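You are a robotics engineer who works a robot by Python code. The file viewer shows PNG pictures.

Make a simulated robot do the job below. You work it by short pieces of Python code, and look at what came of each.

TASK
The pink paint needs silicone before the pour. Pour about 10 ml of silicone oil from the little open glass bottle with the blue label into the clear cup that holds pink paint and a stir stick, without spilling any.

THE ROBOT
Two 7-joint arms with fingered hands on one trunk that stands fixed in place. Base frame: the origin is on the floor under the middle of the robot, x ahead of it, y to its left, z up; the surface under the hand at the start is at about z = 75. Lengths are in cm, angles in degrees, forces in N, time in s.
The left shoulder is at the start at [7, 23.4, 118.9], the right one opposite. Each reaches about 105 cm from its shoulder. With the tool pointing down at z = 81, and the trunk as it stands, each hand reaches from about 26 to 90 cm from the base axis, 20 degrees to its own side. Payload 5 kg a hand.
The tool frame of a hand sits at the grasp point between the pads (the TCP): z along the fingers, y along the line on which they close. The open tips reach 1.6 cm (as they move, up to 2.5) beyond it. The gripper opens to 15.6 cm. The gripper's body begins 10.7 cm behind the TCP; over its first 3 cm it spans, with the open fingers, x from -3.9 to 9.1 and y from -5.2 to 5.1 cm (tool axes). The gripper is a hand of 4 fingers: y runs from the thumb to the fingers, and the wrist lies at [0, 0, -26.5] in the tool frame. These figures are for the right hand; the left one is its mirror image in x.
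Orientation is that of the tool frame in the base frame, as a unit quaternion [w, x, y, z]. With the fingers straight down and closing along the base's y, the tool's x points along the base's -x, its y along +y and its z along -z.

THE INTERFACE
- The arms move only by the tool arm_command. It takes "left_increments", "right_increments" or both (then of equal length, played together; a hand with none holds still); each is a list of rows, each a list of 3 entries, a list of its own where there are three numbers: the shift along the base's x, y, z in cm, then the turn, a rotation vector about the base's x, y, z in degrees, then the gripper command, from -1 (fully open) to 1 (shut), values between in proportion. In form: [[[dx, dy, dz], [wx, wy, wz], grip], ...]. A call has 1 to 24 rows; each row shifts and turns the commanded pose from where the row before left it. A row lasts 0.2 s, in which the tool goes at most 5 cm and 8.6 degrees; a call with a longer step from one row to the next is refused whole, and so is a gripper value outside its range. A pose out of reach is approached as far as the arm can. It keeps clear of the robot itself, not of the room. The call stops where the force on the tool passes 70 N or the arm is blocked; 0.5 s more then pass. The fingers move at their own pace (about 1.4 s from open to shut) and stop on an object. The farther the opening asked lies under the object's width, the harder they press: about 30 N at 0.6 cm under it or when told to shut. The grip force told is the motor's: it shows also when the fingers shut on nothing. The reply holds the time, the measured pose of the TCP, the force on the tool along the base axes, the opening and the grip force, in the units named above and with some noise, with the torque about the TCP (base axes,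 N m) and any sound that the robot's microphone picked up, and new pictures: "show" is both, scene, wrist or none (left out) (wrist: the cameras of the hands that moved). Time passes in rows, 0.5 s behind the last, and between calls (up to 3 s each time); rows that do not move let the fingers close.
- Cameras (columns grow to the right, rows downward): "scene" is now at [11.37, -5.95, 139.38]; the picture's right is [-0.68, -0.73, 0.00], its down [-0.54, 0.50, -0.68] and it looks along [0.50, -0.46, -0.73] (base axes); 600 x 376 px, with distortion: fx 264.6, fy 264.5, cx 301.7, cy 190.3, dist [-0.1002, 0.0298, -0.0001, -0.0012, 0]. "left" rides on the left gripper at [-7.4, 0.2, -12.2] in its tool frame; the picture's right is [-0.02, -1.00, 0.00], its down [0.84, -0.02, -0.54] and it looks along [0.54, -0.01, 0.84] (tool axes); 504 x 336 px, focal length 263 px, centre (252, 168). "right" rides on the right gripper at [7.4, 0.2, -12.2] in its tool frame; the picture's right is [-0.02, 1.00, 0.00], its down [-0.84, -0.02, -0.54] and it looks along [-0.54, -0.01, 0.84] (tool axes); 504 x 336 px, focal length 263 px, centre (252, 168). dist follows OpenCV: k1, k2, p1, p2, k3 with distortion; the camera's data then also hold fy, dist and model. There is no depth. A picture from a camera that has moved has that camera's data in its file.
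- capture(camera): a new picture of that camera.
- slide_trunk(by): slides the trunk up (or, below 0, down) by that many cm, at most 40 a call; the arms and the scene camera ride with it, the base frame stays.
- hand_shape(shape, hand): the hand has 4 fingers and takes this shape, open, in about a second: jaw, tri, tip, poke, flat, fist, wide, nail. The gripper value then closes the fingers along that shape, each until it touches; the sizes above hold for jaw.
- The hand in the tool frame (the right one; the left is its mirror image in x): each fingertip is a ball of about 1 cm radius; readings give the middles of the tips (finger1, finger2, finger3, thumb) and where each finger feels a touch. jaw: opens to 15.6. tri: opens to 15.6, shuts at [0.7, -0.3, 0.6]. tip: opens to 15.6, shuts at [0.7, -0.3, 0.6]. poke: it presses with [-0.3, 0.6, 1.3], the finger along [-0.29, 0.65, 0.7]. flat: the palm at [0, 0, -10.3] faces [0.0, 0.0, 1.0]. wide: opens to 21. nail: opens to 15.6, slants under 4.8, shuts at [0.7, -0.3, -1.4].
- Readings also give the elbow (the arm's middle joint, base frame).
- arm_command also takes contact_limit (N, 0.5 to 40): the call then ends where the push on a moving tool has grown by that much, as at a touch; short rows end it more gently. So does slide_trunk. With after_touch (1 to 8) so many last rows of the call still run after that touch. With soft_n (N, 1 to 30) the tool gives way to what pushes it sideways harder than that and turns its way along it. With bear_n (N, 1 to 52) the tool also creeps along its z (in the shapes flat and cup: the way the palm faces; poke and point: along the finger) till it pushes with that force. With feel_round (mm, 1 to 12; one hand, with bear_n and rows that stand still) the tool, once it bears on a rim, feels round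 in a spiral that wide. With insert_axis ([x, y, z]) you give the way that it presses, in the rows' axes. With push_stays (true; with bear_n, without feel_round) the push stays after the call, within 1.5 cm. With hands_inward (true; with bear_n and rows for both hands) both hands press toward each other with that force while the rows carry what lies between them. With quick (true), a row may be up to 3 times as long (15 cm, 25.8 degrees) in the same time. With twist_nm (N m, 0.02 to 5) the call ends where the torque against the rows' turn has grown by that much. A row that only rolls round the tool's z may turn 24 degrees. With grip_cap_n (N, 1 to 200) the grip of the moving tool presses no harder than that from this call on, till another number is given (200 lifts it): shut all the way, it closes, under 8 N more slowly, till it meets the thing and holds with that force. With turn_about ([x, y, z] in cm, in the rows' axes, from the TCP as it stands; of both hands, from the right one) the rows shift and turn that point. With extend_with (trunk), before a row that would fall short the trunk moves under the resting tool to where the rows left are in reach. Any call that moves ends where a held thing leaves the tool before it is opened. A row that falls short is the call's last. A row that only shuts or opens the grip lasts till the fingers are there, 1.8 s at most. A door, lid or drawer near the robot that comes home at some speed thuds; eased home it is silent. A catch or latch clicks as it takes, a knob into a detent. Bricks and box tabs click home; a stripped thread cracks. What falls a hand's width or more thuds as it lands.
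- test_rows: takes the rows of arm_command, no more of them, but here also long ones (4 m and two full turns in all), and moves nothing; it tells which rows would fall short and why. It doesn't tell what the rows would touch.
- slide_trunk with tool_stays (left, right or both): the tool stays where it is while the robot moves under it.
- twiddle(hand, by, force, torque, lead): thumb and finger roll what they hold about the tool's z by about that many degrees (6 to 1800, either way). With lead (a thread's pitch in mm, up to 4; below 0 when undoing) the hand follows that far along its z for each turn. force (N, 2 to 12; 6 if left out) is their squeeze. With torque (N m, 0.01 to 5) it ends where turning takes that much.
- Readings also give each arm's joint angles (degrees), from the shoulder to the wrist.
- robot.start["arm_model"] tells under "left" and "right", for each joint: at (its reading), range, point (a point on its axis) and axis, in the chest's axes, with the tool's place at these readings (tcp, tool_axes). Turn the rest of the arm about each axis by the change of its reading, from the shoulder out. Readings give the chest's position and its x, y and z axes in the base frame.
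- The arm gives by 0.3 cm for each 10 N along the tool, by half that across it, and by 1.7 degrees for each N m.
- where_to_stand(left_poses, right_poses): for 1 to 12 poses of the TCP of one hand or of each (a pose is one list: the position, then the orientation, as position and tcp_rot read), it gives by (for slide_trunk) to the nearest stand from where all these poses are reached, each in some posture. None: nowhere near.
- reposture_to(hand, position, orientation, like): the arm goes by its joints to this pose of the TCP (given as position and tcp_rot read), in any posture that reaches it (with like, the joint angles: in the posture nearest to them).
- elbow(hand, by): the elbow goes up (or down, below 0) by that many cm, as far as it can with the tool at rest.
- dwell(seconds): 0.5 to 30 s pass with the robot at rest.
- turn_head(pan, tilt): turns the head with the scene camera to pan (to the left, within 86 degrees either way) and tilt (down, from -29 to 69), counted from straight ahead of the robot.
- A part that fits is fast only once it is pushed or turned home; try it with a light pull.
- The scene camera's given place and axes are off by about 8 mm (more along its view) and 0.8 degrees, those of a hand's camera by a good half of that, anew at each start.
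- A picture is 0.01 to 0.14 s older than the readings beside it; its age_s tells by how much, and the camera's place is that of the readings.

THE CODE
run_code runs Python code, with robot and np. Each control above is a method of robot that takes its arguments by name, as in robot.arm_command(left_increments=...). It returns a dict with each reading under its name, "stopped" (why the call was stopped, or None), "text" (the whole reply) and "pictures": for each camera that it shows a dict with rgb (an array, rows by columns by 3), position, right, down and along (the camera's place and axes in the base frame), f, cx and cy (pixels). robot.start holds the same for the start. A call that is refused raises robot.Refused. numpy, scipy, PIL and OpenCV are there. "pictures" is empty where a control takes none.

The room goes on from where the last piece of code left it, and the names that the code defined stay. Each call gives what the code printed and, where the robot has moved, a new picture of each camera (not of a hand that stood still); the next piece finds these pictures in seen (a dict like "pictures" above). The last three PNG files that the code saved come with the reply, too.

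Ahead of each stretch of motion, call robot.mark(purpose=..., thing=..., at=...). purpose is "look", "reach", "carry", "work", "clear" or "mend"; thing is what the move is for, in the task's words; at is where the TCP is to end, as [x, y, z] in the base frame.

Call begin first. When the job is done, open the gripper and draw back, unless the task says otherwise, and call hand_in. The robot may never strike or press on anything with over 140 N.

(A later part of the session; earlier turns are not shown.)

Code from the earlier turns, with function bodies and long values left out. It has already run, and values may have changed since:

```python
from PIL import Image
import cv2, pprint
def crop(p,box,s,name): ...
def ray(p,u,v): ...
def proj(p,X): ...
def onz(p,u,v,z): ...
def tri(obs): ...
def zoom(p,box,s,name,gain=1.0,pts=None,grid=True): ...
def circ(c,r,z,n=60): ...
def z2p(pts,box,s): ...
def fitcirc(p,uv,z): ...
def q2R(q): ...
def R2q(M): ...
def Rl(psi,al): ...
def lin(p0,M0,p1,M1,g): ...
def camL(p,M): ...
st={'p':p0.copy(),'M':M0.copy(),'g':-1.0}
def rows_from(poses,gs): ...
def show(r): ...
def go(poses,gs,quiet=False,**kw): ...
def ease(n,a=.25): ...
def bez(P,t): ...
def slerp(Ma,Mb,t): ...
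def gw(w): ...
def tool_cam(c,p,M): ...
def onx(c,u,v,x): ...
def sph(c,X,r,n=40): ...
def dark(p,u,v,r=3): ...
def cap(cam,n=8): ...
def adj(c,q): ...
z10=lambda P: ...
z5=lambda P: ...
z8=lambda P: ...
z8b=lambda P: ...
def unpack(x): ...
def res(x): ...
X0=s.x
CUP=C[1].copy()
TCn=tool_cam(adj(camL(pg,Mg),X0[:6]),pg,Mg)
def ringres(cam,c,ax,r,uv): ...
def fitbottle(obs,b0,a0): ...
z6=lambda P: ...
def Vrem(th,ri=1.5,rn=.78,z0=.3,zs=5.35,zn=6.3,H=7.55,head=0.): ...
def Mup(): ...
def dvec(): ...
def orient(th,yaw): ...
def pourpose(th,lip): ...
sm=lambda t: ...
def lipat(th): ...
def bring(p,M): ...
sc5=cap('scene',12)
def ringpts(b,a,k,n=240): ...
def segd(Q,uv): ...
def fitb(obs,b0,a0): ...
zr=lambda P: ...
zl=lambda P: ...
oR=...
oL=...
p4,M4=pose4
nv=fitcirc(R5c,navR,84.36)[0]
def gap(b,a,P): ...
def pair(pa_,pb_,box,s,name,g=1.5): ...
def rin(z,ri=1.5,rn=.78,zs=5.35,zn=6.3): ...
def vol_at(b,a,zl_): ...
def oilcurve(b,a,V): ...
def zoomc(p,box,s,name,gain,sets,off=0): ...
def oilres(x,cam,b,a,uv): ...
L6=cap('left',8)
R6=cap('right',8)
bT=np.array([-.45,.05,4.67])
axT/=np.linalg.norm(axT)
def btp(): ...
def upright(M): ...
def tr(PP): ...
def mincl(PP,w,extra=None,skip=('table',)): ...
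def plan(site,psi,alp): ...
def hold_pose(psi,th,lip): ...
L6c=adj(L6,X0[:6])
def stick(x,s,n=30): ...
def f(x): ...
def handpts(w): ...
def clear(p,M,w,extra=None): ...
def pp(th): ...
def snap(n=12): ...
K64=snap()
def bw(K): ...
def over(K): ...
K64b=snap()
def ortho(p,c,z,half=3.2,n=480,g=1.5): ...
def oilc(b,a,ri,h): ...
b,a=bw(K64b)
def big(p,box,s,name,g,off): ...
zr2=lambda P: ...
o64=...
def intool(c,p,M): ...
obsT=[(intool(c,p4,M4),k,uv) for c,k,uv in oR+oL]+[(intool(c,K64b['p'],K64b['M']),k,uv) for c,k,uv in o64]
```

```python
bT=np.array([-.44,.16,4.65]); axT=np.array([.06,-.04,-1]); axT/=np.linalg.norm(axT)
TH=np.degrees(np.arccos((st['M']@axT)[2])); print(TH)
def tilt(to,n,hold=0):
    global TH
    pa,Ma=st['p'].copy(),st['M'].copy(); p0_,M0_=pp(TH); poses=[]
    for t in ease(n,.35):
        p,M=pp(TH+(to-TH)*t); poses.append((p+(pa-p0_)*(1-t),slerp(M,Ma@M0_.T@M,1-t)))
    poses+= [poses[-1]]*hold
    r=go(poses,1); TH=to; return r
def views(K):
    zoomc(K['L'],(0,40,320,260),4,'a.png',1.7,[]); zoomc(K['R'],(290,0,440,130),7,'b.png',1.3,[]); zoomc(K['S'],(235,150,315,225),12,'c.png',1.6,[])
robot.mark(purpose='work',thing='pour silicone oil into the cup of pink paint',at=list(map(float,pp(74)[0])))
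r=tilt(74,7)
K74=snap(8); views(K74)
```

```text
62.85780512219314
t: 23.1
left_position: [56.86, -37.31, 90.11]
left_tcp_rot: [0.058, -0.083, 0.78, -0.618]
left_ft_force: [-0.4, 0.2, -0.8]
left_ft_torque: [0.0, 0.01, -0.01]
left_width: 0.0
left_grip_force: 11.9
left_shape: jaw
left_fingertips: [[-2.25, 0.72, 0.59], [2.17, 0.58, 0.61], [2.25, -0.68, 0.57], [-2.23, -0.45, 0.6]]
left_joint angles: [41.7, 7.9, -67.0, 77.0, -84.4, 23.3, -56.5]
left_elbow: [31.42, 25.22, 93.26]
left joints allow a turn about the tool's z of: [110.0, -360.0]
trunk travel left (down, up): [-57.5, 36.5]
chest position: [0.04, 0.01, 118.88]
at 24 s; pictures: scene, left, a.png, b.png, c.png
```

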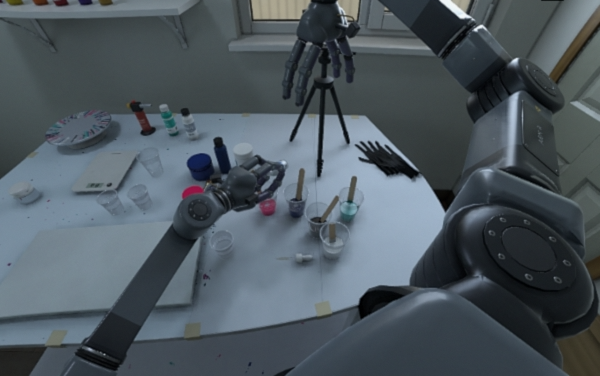

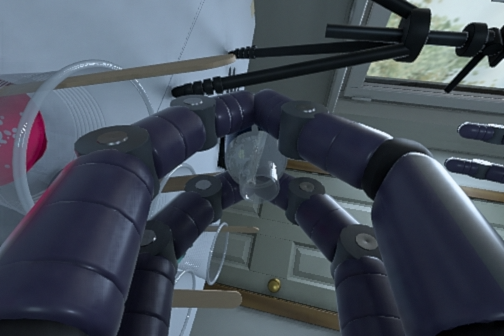

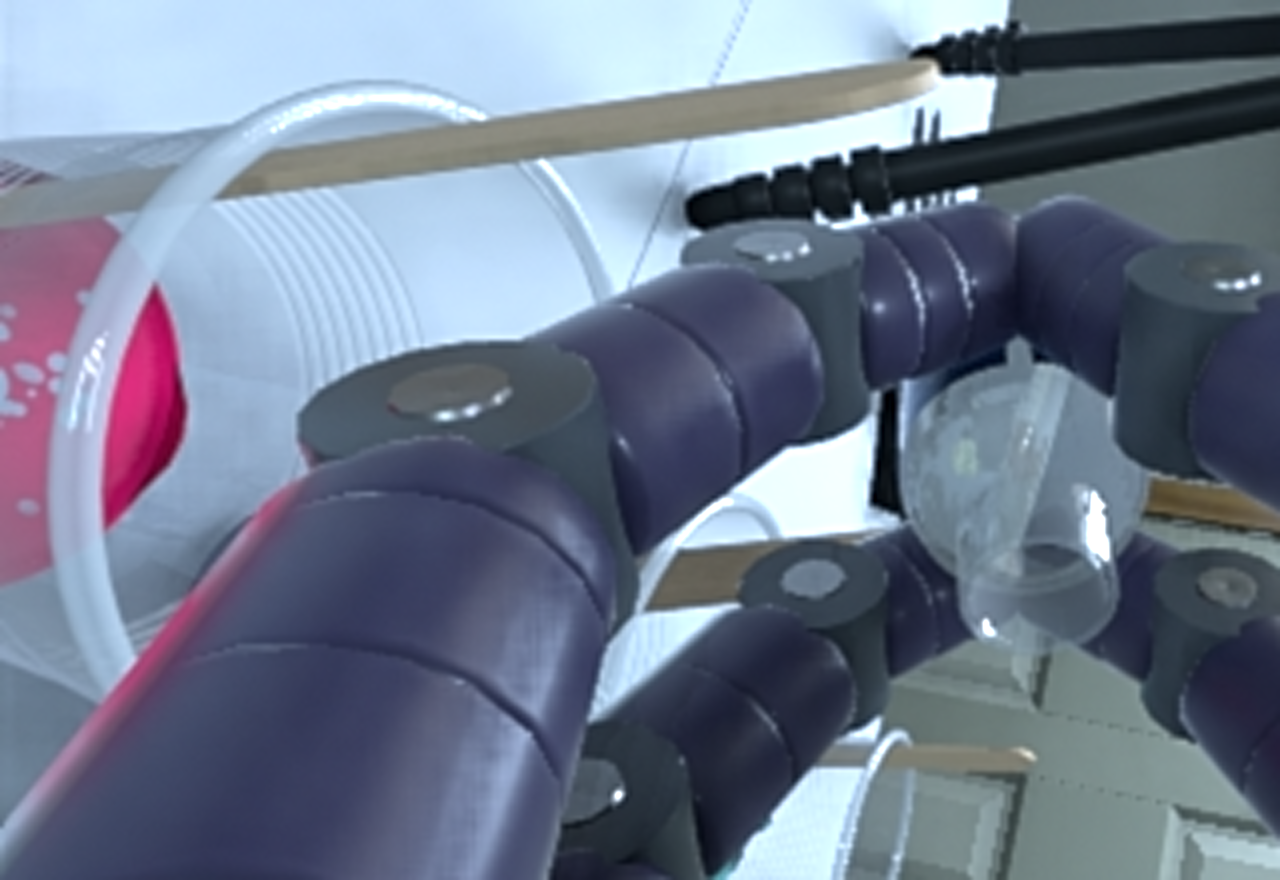

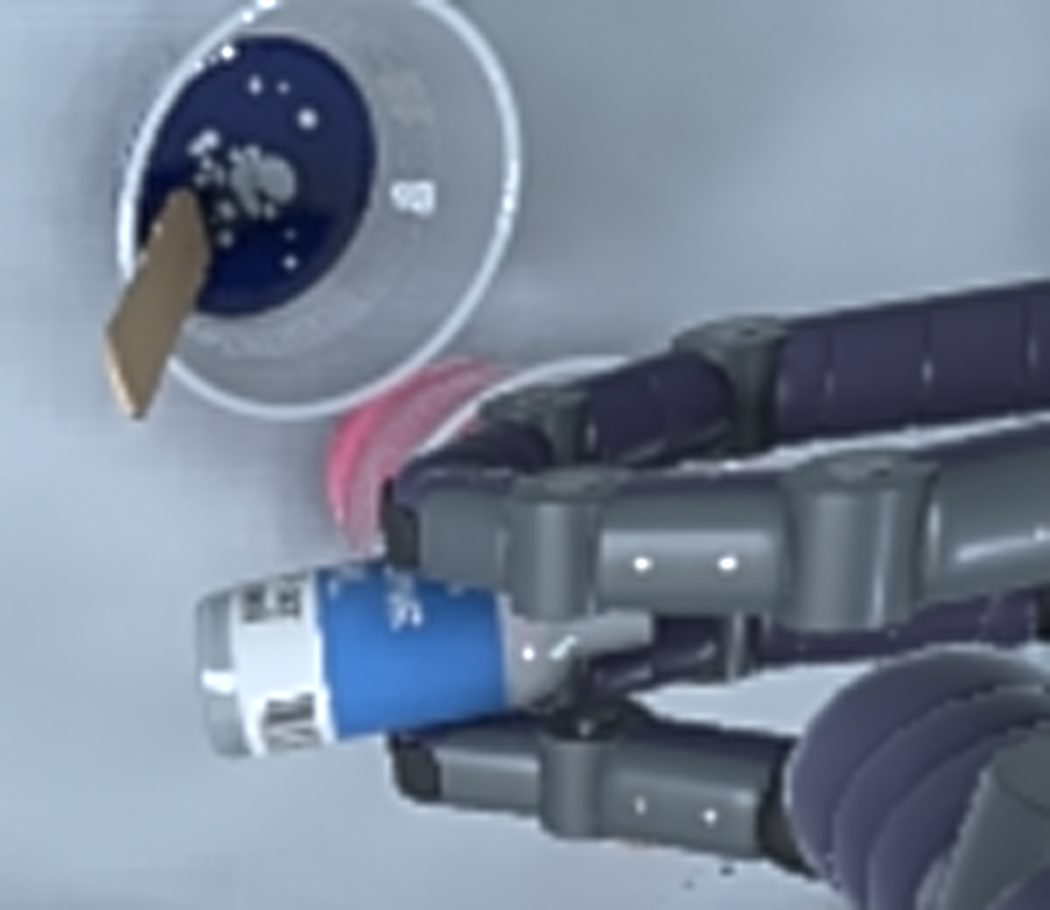

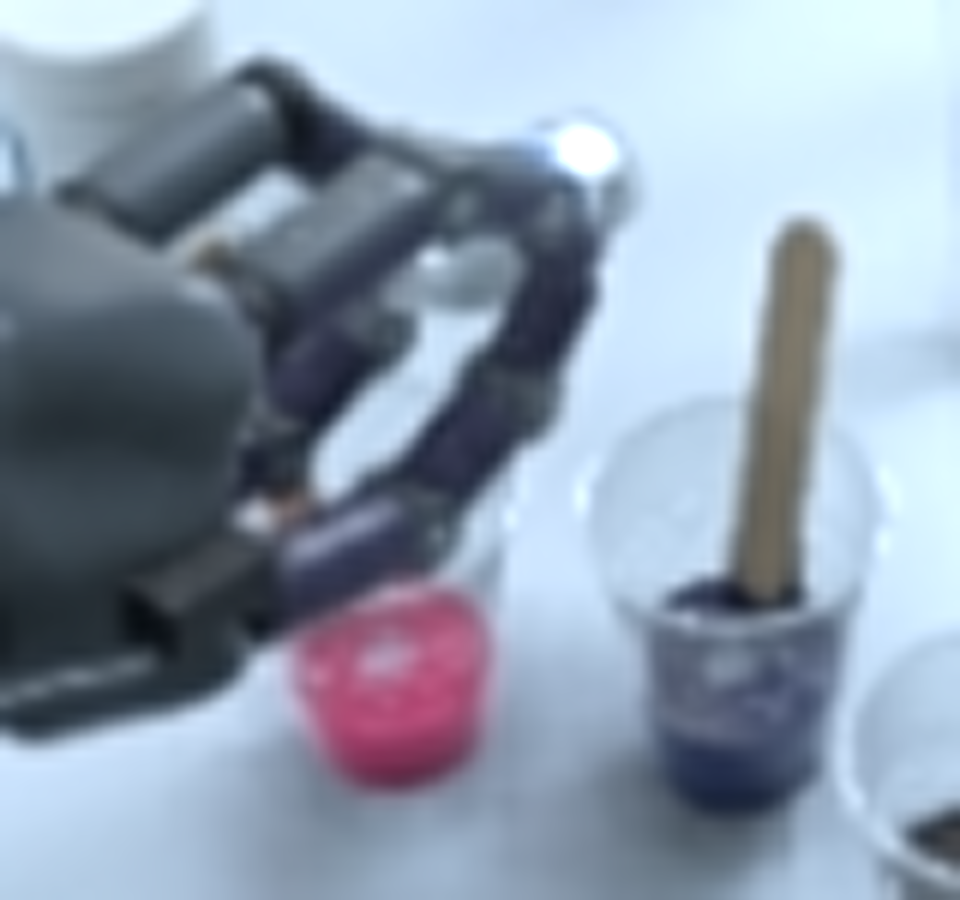

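```python
K74=snap(10); b,a=bw(K74)
zoomc(K74['L'],(205,115,295,215),10,'a.png',3,[],35)
zoomc(K74['L'],(205,115,295,215),10,'b.png',3,[(oilc(b,a,1.33,4.5),'red'),(oilc(b,a,1.33,4.0),'yellow'),(ringpts(b,a,'mouth',40),'lime')],35)
zoomc(K74['L'],(0,55,120,215),7,'c.png',1.8,[(circ(CUP,2.55,77.99,120),'yellow'),(circ(CUP,2.63,78.47,120),'lime'),(circ(CUP,3.71,84.36,120),'red')])
print(K74['L']['position'],adj(camL(K74['p'],K74['M']),X0[:6])['position'])
```

```text
[ 61.25 -24.14  92.38] [ 61.23 -24.2   92.46]
at 25 s; pictures: a.png, b.png, c.png
```

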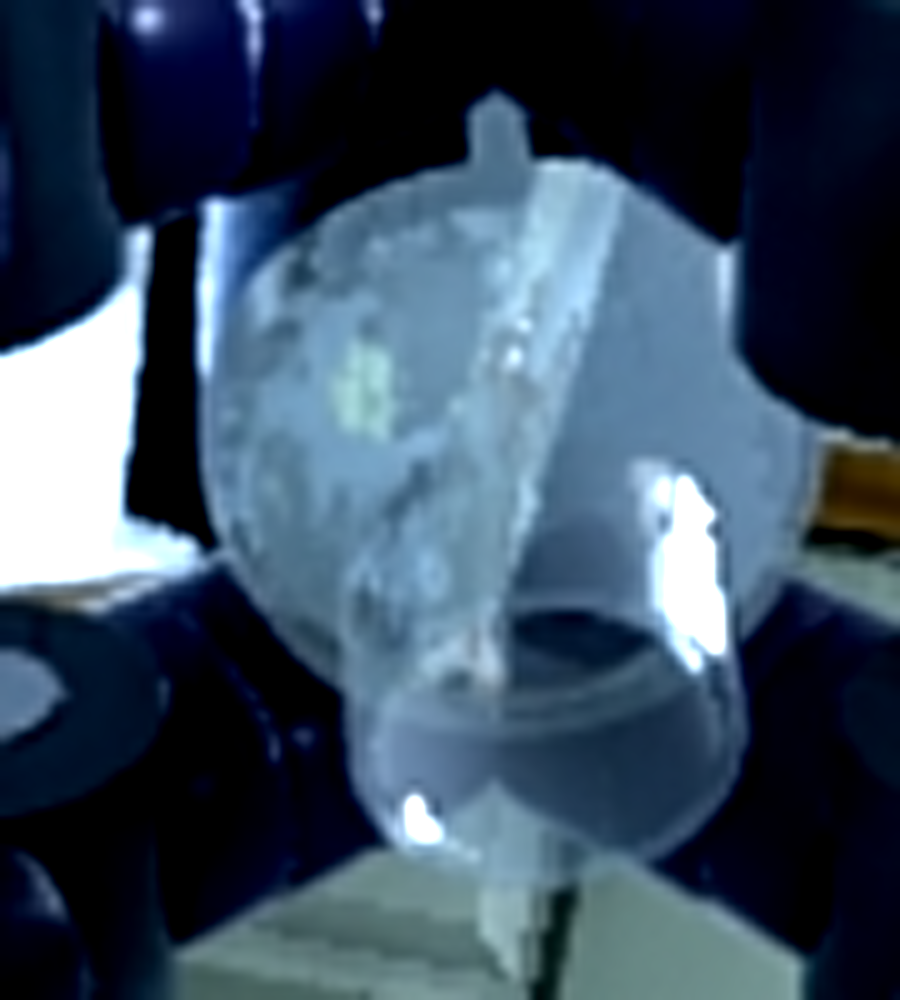

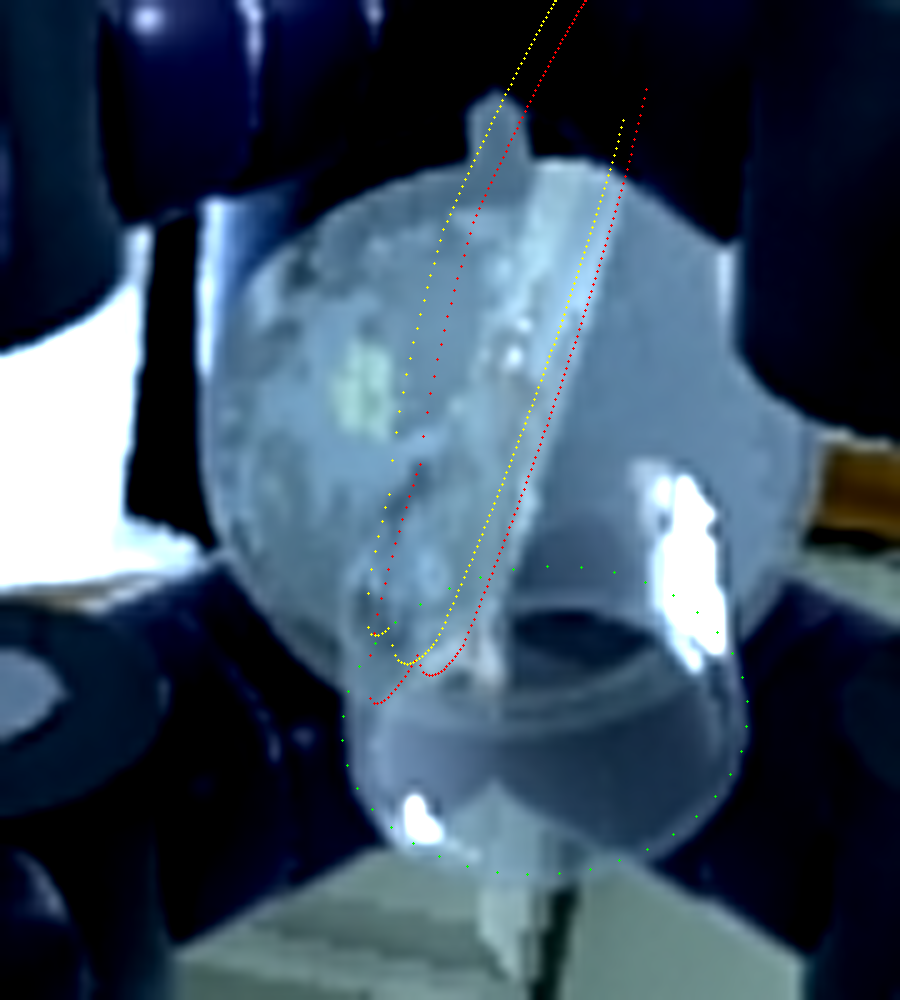

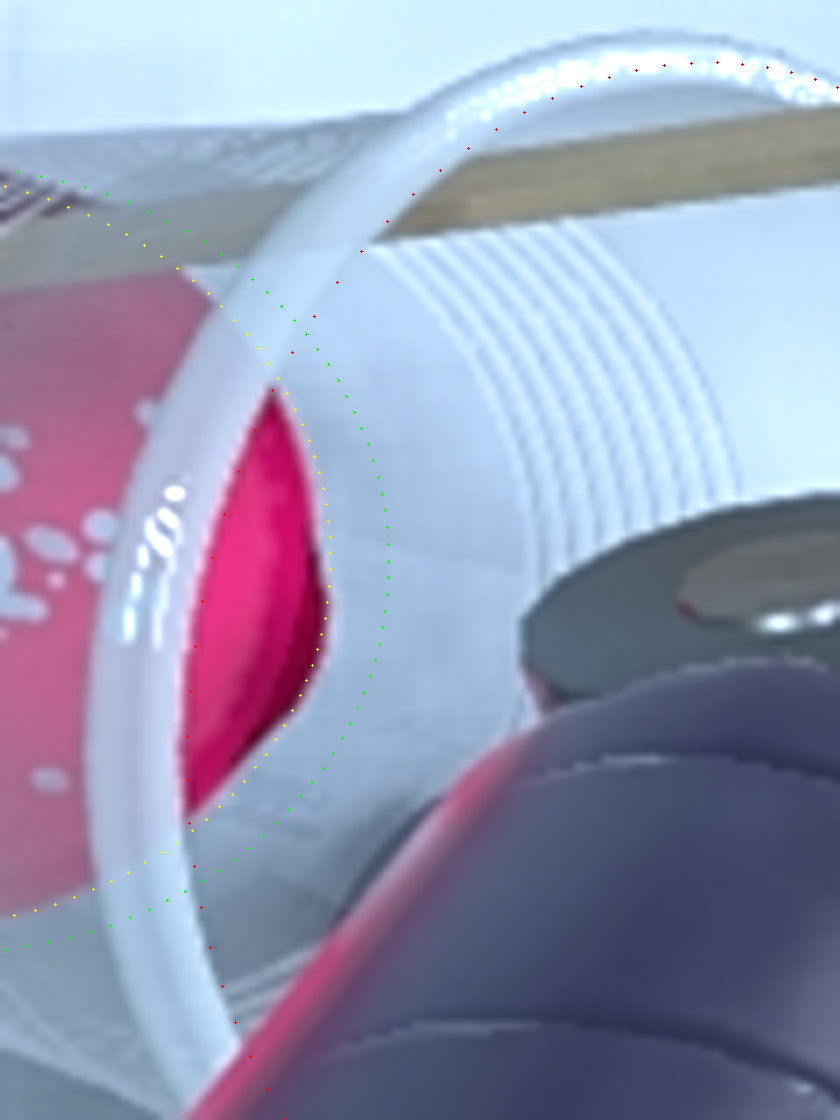

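```python
K74b=snap(10)
pair(K64b['L'],K74b['L'],(205,115,295,215),6,'a.png',2.0)
pair(K74['L'],K74b['L'],(205,115,295,215),6,'b.png',2.0)
b,a=bw(K74b)
zoomc(K74b['R'],(305,65,400,125),12,'c.png',1.3,[(np.vstack([ringpts(b,a,k,60) for k in('mouth','bluetop','bluelow','white')]),'lime')])
```

```text
at 25 s; pictures: a.png, b.png, c.png
```

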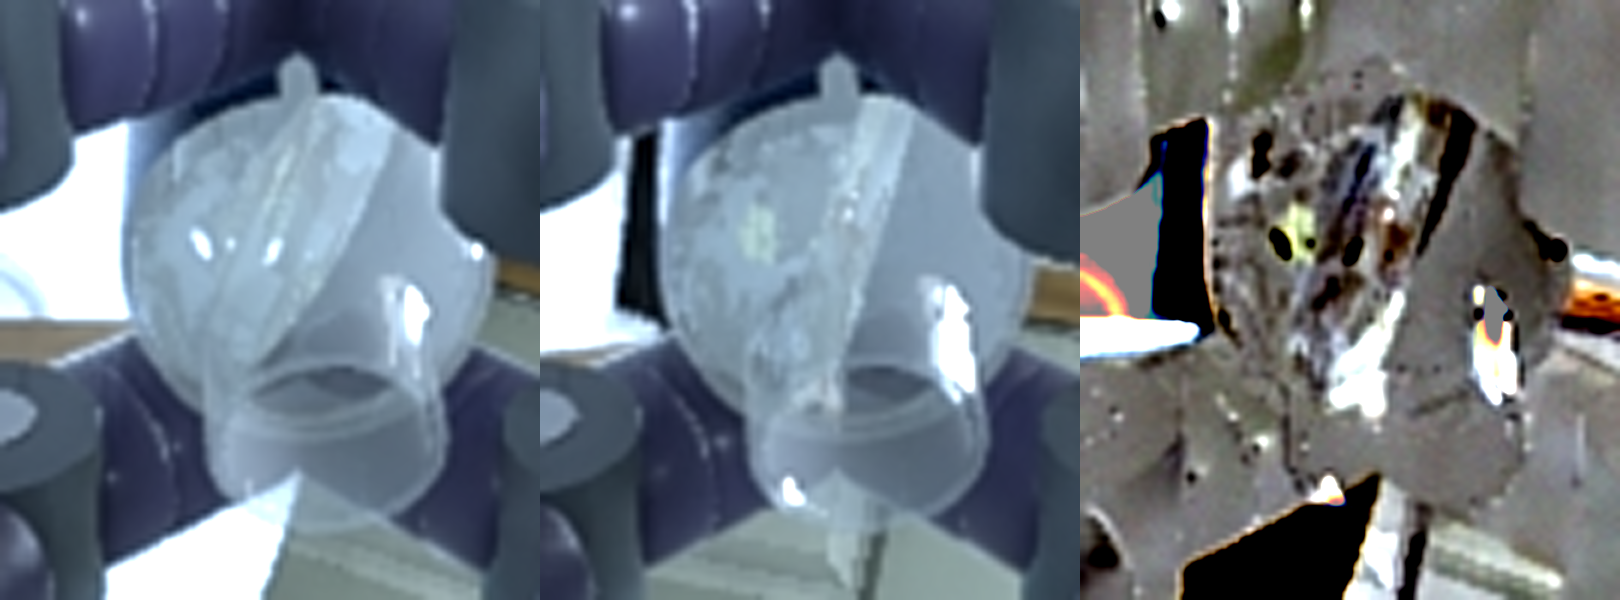

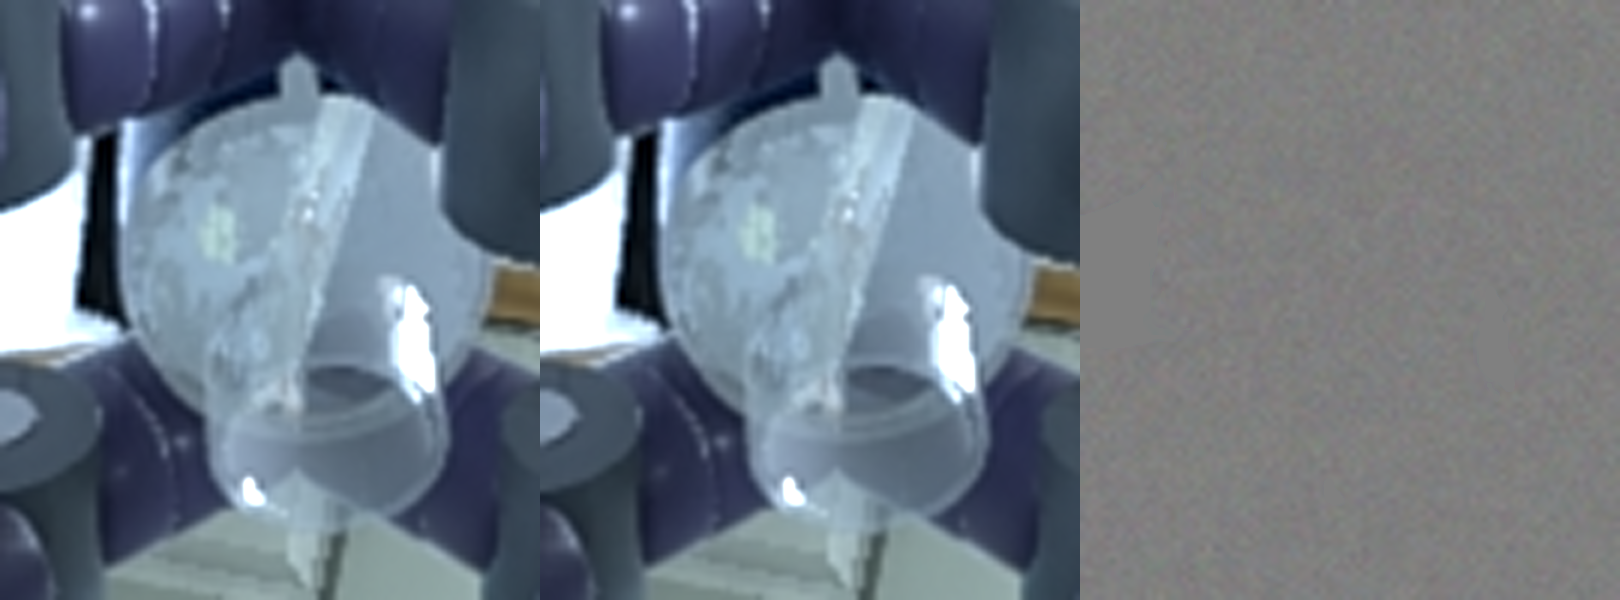

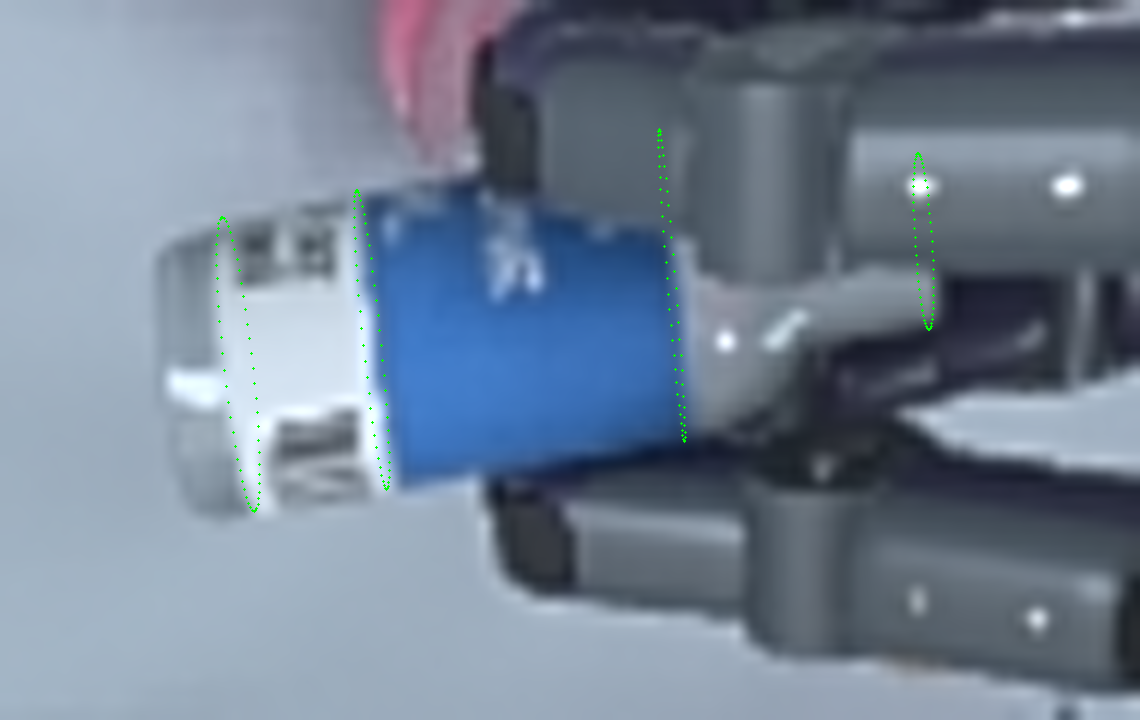

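```python
robot.mark(purpose='work',thing='pour silicone oil into the cup of pink paint',at=list(map(float,pp(78.5)[0])))
r=tilt(78.5,5,2)
K78=snap(4); views(K78)
```

```text
t: 26.8
left_position: [56.69, -37.21, 90.15]
left_tcp_rot: [0.061, -0.079, 0.758, -0.644]
left_ft_force: [0.3, 0.0, -1.3]
left_mean force: [-0.07, -0.05, -0.64]
left_ft_torque: [-0.01, 0.0, 0.0]
left_width: 0.0
left_grip_force: 11.8
left_shape: jaw
left_fingertips: [[-2.25, 0.72, 0.59], [2.17, 0.58, 0.61], [2.25, -0.68, 0.57], [-2.23, -0.45, 0.6]]
left_joint angles: [36.0, 6.0, -62.9, 76.1, -78.8, 23.7, -68.2]
left_elbow: [29.26, 24.12, 91.54]
left joints allow a turn about the tool's z of: [100.0, -360.0]
trunk travel left (down, up): [-57.5, 36.5]
chest position: [0.05, 0.02, 118.88]
at 27 s; pictures: scene, left, a.png, b.png, c.png
```

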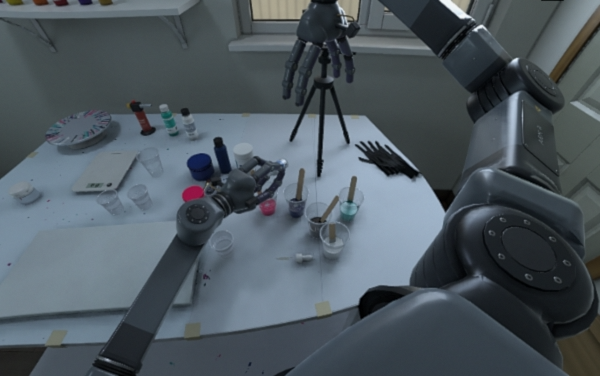

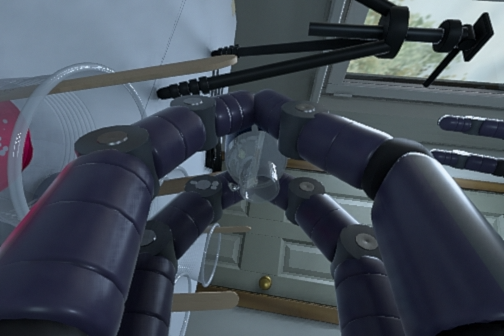

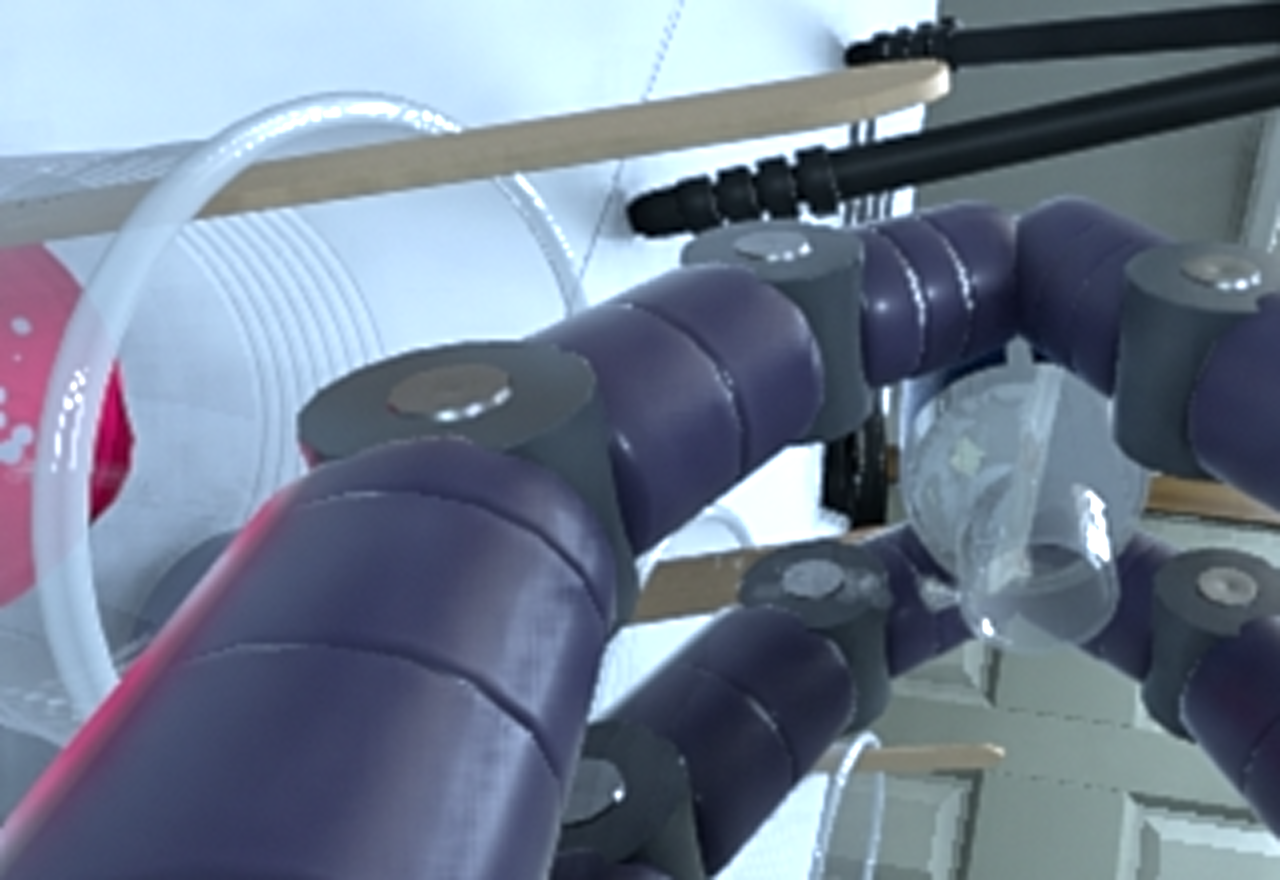

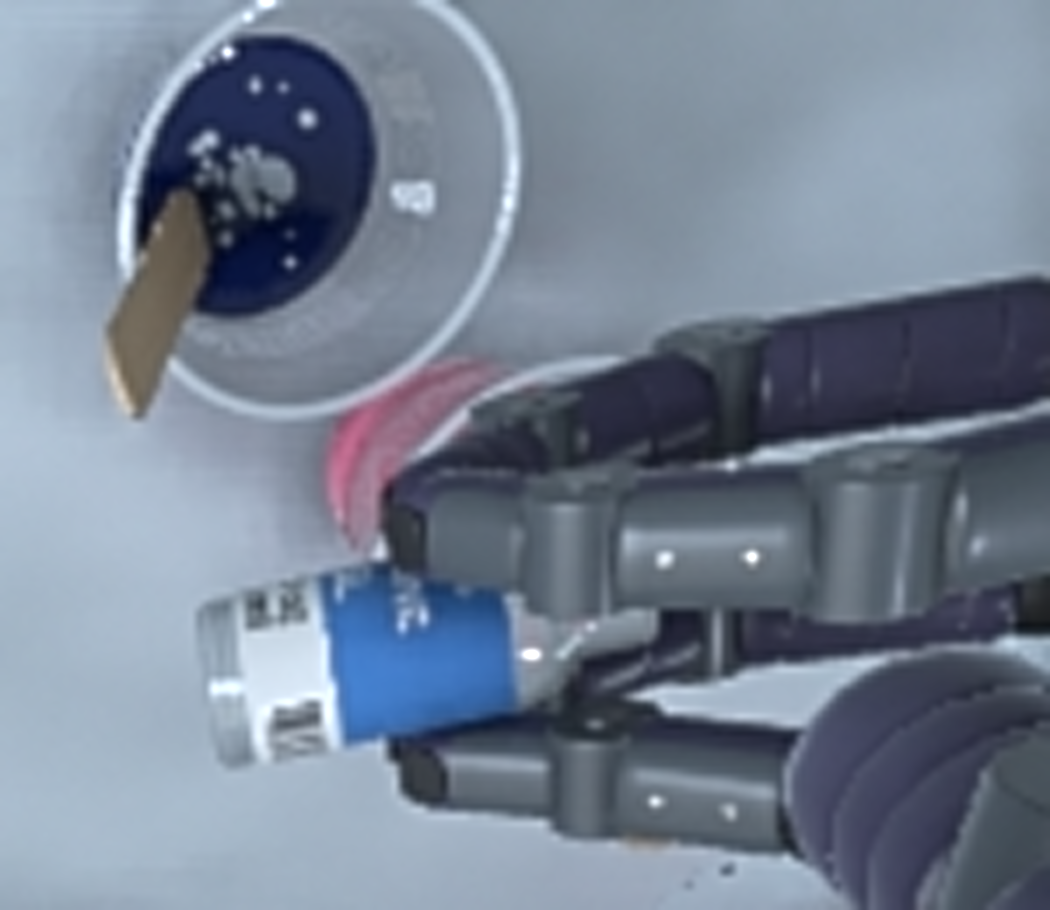

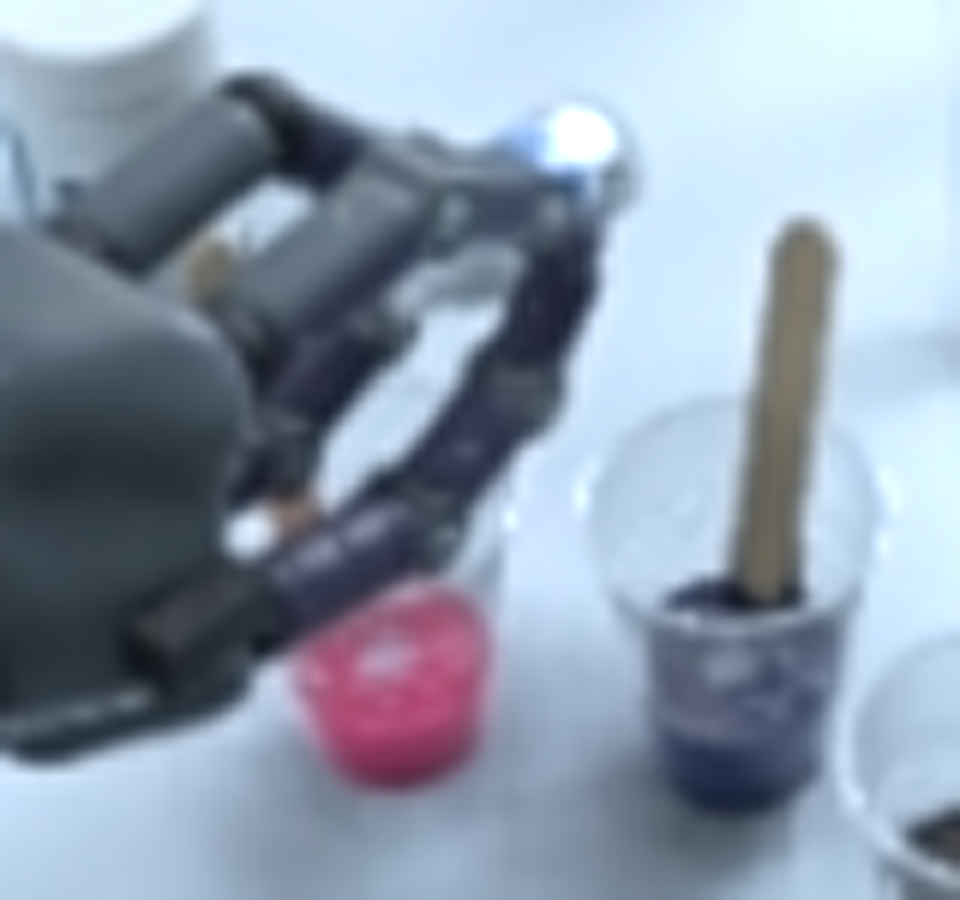

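```python
K78b=snap(6); b,a=bw(K78b)
pair(K78['L'],K78b['L'],(150,115,295,215),4,'a.png',2.0)
zoomc(K78b['L'],(0,70,90,225),7,'b.png',1.8,[(circ(CUP,2.55,77.99,120),'yellow'),(circ(CUP,2.63,78.47,120),'lime'),(circ(CUP,3.71,84.36,120),'red')])
pair(K74b['S'],K78b['S'],(252,190,284,222),18,'c.png',1.6)
```

```text
at 31 s; pictures: a.png, b.png, c.png
```

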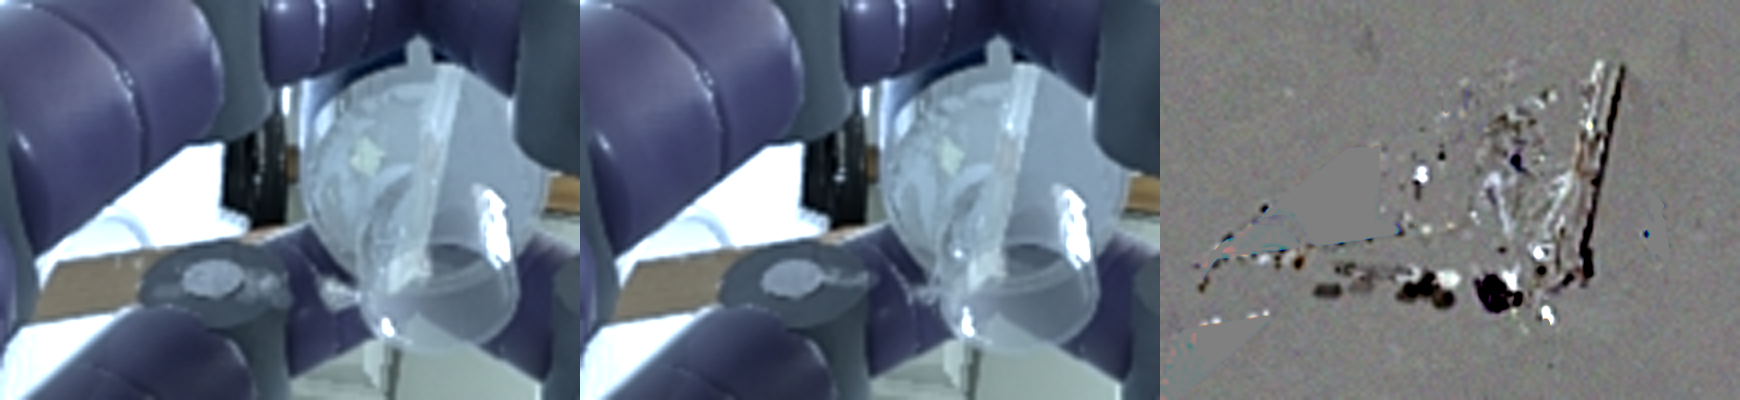

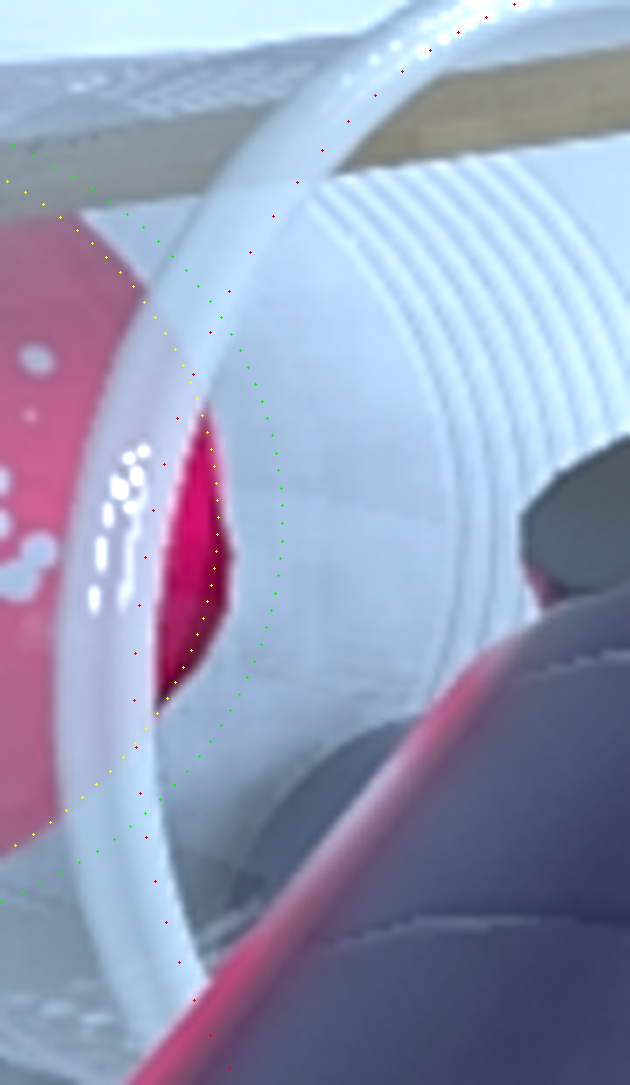

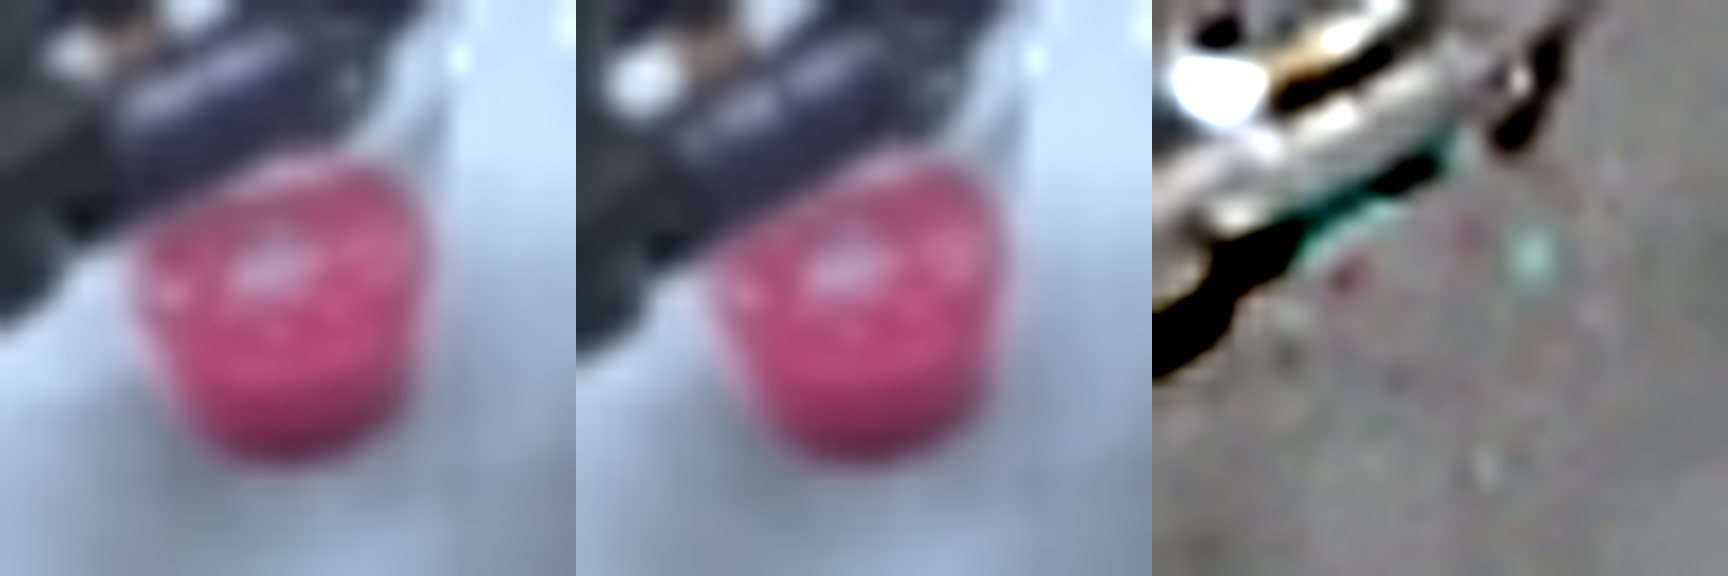

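```python
def rcup(z): return 2.55+(z-77.99)*(3.55-2.55)/(84.3-77.99)
def unwrap(c,az=(-170,-60),zr=(77.2,82.5),n=(330,530)):
    A_,Z=np.meshgrid(np.radians(np.linspace(*az,n[0])),np.linspace(zr[1],zr[0],n[1]))
    P=np.c_[CUP[0]+(rcup(Z)*np.cos(A_)).ravel(),CUP[1]+(rcup(Z)*np.sin(A_)).ravel(),Z.ravel()]
    uv=proj(c,P).astype(np.float32); return cv2.remap(c['f32'].astype(np.float32),uv[:,0].reshape(Z.shape),uv[:,1].reshape(Z.shape),cv2.INTER_CUBIC)
def camB(K):
    c=K['L']; Cw=np.c_[c['right'],c['down'],c['along']]; Ct=np.c_[TCn['right'],TCn['down'],TCn['along']]; M=Cw@np.linalg.inv(Ct); return c['position']+M@(bT-TCn['position']),M@axT
def oilz(K,ri=1.42,rows=range(135,160,2),dbg=False):
    b,a=camB(K); c=K['L']; g=cv2.GaussianBlur(c['f32'].mean(2),(0,0),.5); zs=[];us=[]
    for v in rows:
        d=g[v,236:274]-g[v,238:276]; i=int(np.argmax(d[1:-1]))+1; u=237+i+.5*(d[i-1]-d[i+1])/(d[i-1]-2*d[i]+d[i+1])
        o,dd=ray(c,u,v); w=o-b; w=w-a*(w@a); e=dd-a*(dd@a); t=(-w@e+np.sqrt(max(0,(w@e)**2-(e@e)*(w@w-ri*ri))))/(e@e)
        zs.append((o+t*dd)[2]); us.append(u)
    z=np.median(zs); zz=np.linspace(.35,7.55,500); rr=rin(zz,ri=ri); s_=np.sqrt(1-a[2]**2); u=np.clip((b[2]+zz*a[2]-z)/s_/rr,-1,1)
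    V=np.trapezoid(rr**2*(np.arccos(u)-u*np.sqrt(1-u*u)),zz); lipz=b[2]+7.55*a[2]-.78*s_
    if dbg: print(np.round(us,1),np.round(np.array(zs)-z,2))
    return dict(tilt=round(np.degrees(np.arccos(a[2])),2),V=round(V,2),head=round(z-lipz,3))
K78c=snap(6)
for n in('K64b','K74b','K78','K78b','K78c'): print(n,oilz(globals()[n],dbg=True),oilz(globals()[n],1.5)['V'],oilz(globals()[n],1.33)['V'])
Image.fromarray(np.clip(np.hstack([unwrap(K['L']) for K in(K64b,K74b,K78,K78b,K78c)])*1.8,0,255).astype(np.uint8)).save('a.png')
pair(K78['L'],K78c['L'],(0,90,60,200),8,'b.png',1.8)
```

```text
[270.7 275.5 269.3 268.7 267.9 266.8 266.  265.3 264.5 238.5 239.3 251.1
 250.1] [-0.04  0.54 -0.02  0.    0.01  0.    0.01  0.04  0.06 -1.22 -1.11 -0.53
 -0.49]
K64b {'tilt': np.float64(63.15), 'V': np.float64(23.42), 'head': np.float64(-0.854)} 25.27 21.26
[271.1 274.  265.6 264.9 264.4 263.9 263.8 262.9 243.8 261.6 261.1 243.6
 259.6] [ 0.33  0.59 -0.02 -0.03 -0.03 -0.02  0.02  0.   -1.12  0.    0.01 -0.96
  0.  ]
K74b {'tilt': np.float64(74.23), 'V': np.float64(24.97), 'head': np.float64(0.014)} 27.09 22.65
[271.1 274.  264.3 263.6 263.2 262.7 262.2 261.8 261.7 261.3 244.3 260.4
 259.9] [ 0.44  0.67  0.   -0.02 -0.01 -0.02 -0.02 -0.02  0.    0.   -0.99  0.01
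  0.  ]
K78 {'tilt': np.float64(78.25), 'V': np.float64(25.74), 'head': np.float64(0.336)} 27.97 23.31
[271.3 274.2 262.9 262.6 262.3 261.7 261.4 261.1 260.9 260.3 259.9 259.8
 258.7] [ 0.51  0.74 -0.04 -0.02 -0.01 -0.02 -0.01  0.    0.01  0.01  0.01  0.03
 -0.01]
K78b {'tilt': np.float64(78.25), 'V': np.float64(24.61), 'head': np.float64(0.27)} 26.77 22.27
[271.1 274.  262.9 262.5 262.  261.5 261.3 261.1 260.9 260.4 260.  259.6
 258.3] [ 0.51  0.74 -0.03 -0.02 -0.03 -0.03 -0.01  0.    0.02  0.01  0.02  0.02
 -0.03]
K78c {'tilt': np.float64(78.25), 'V': np.float64(24.54), 'head': np.float64(0.266)} 26.7 22.21
at 31 s; pictures: a.png, b.png
```

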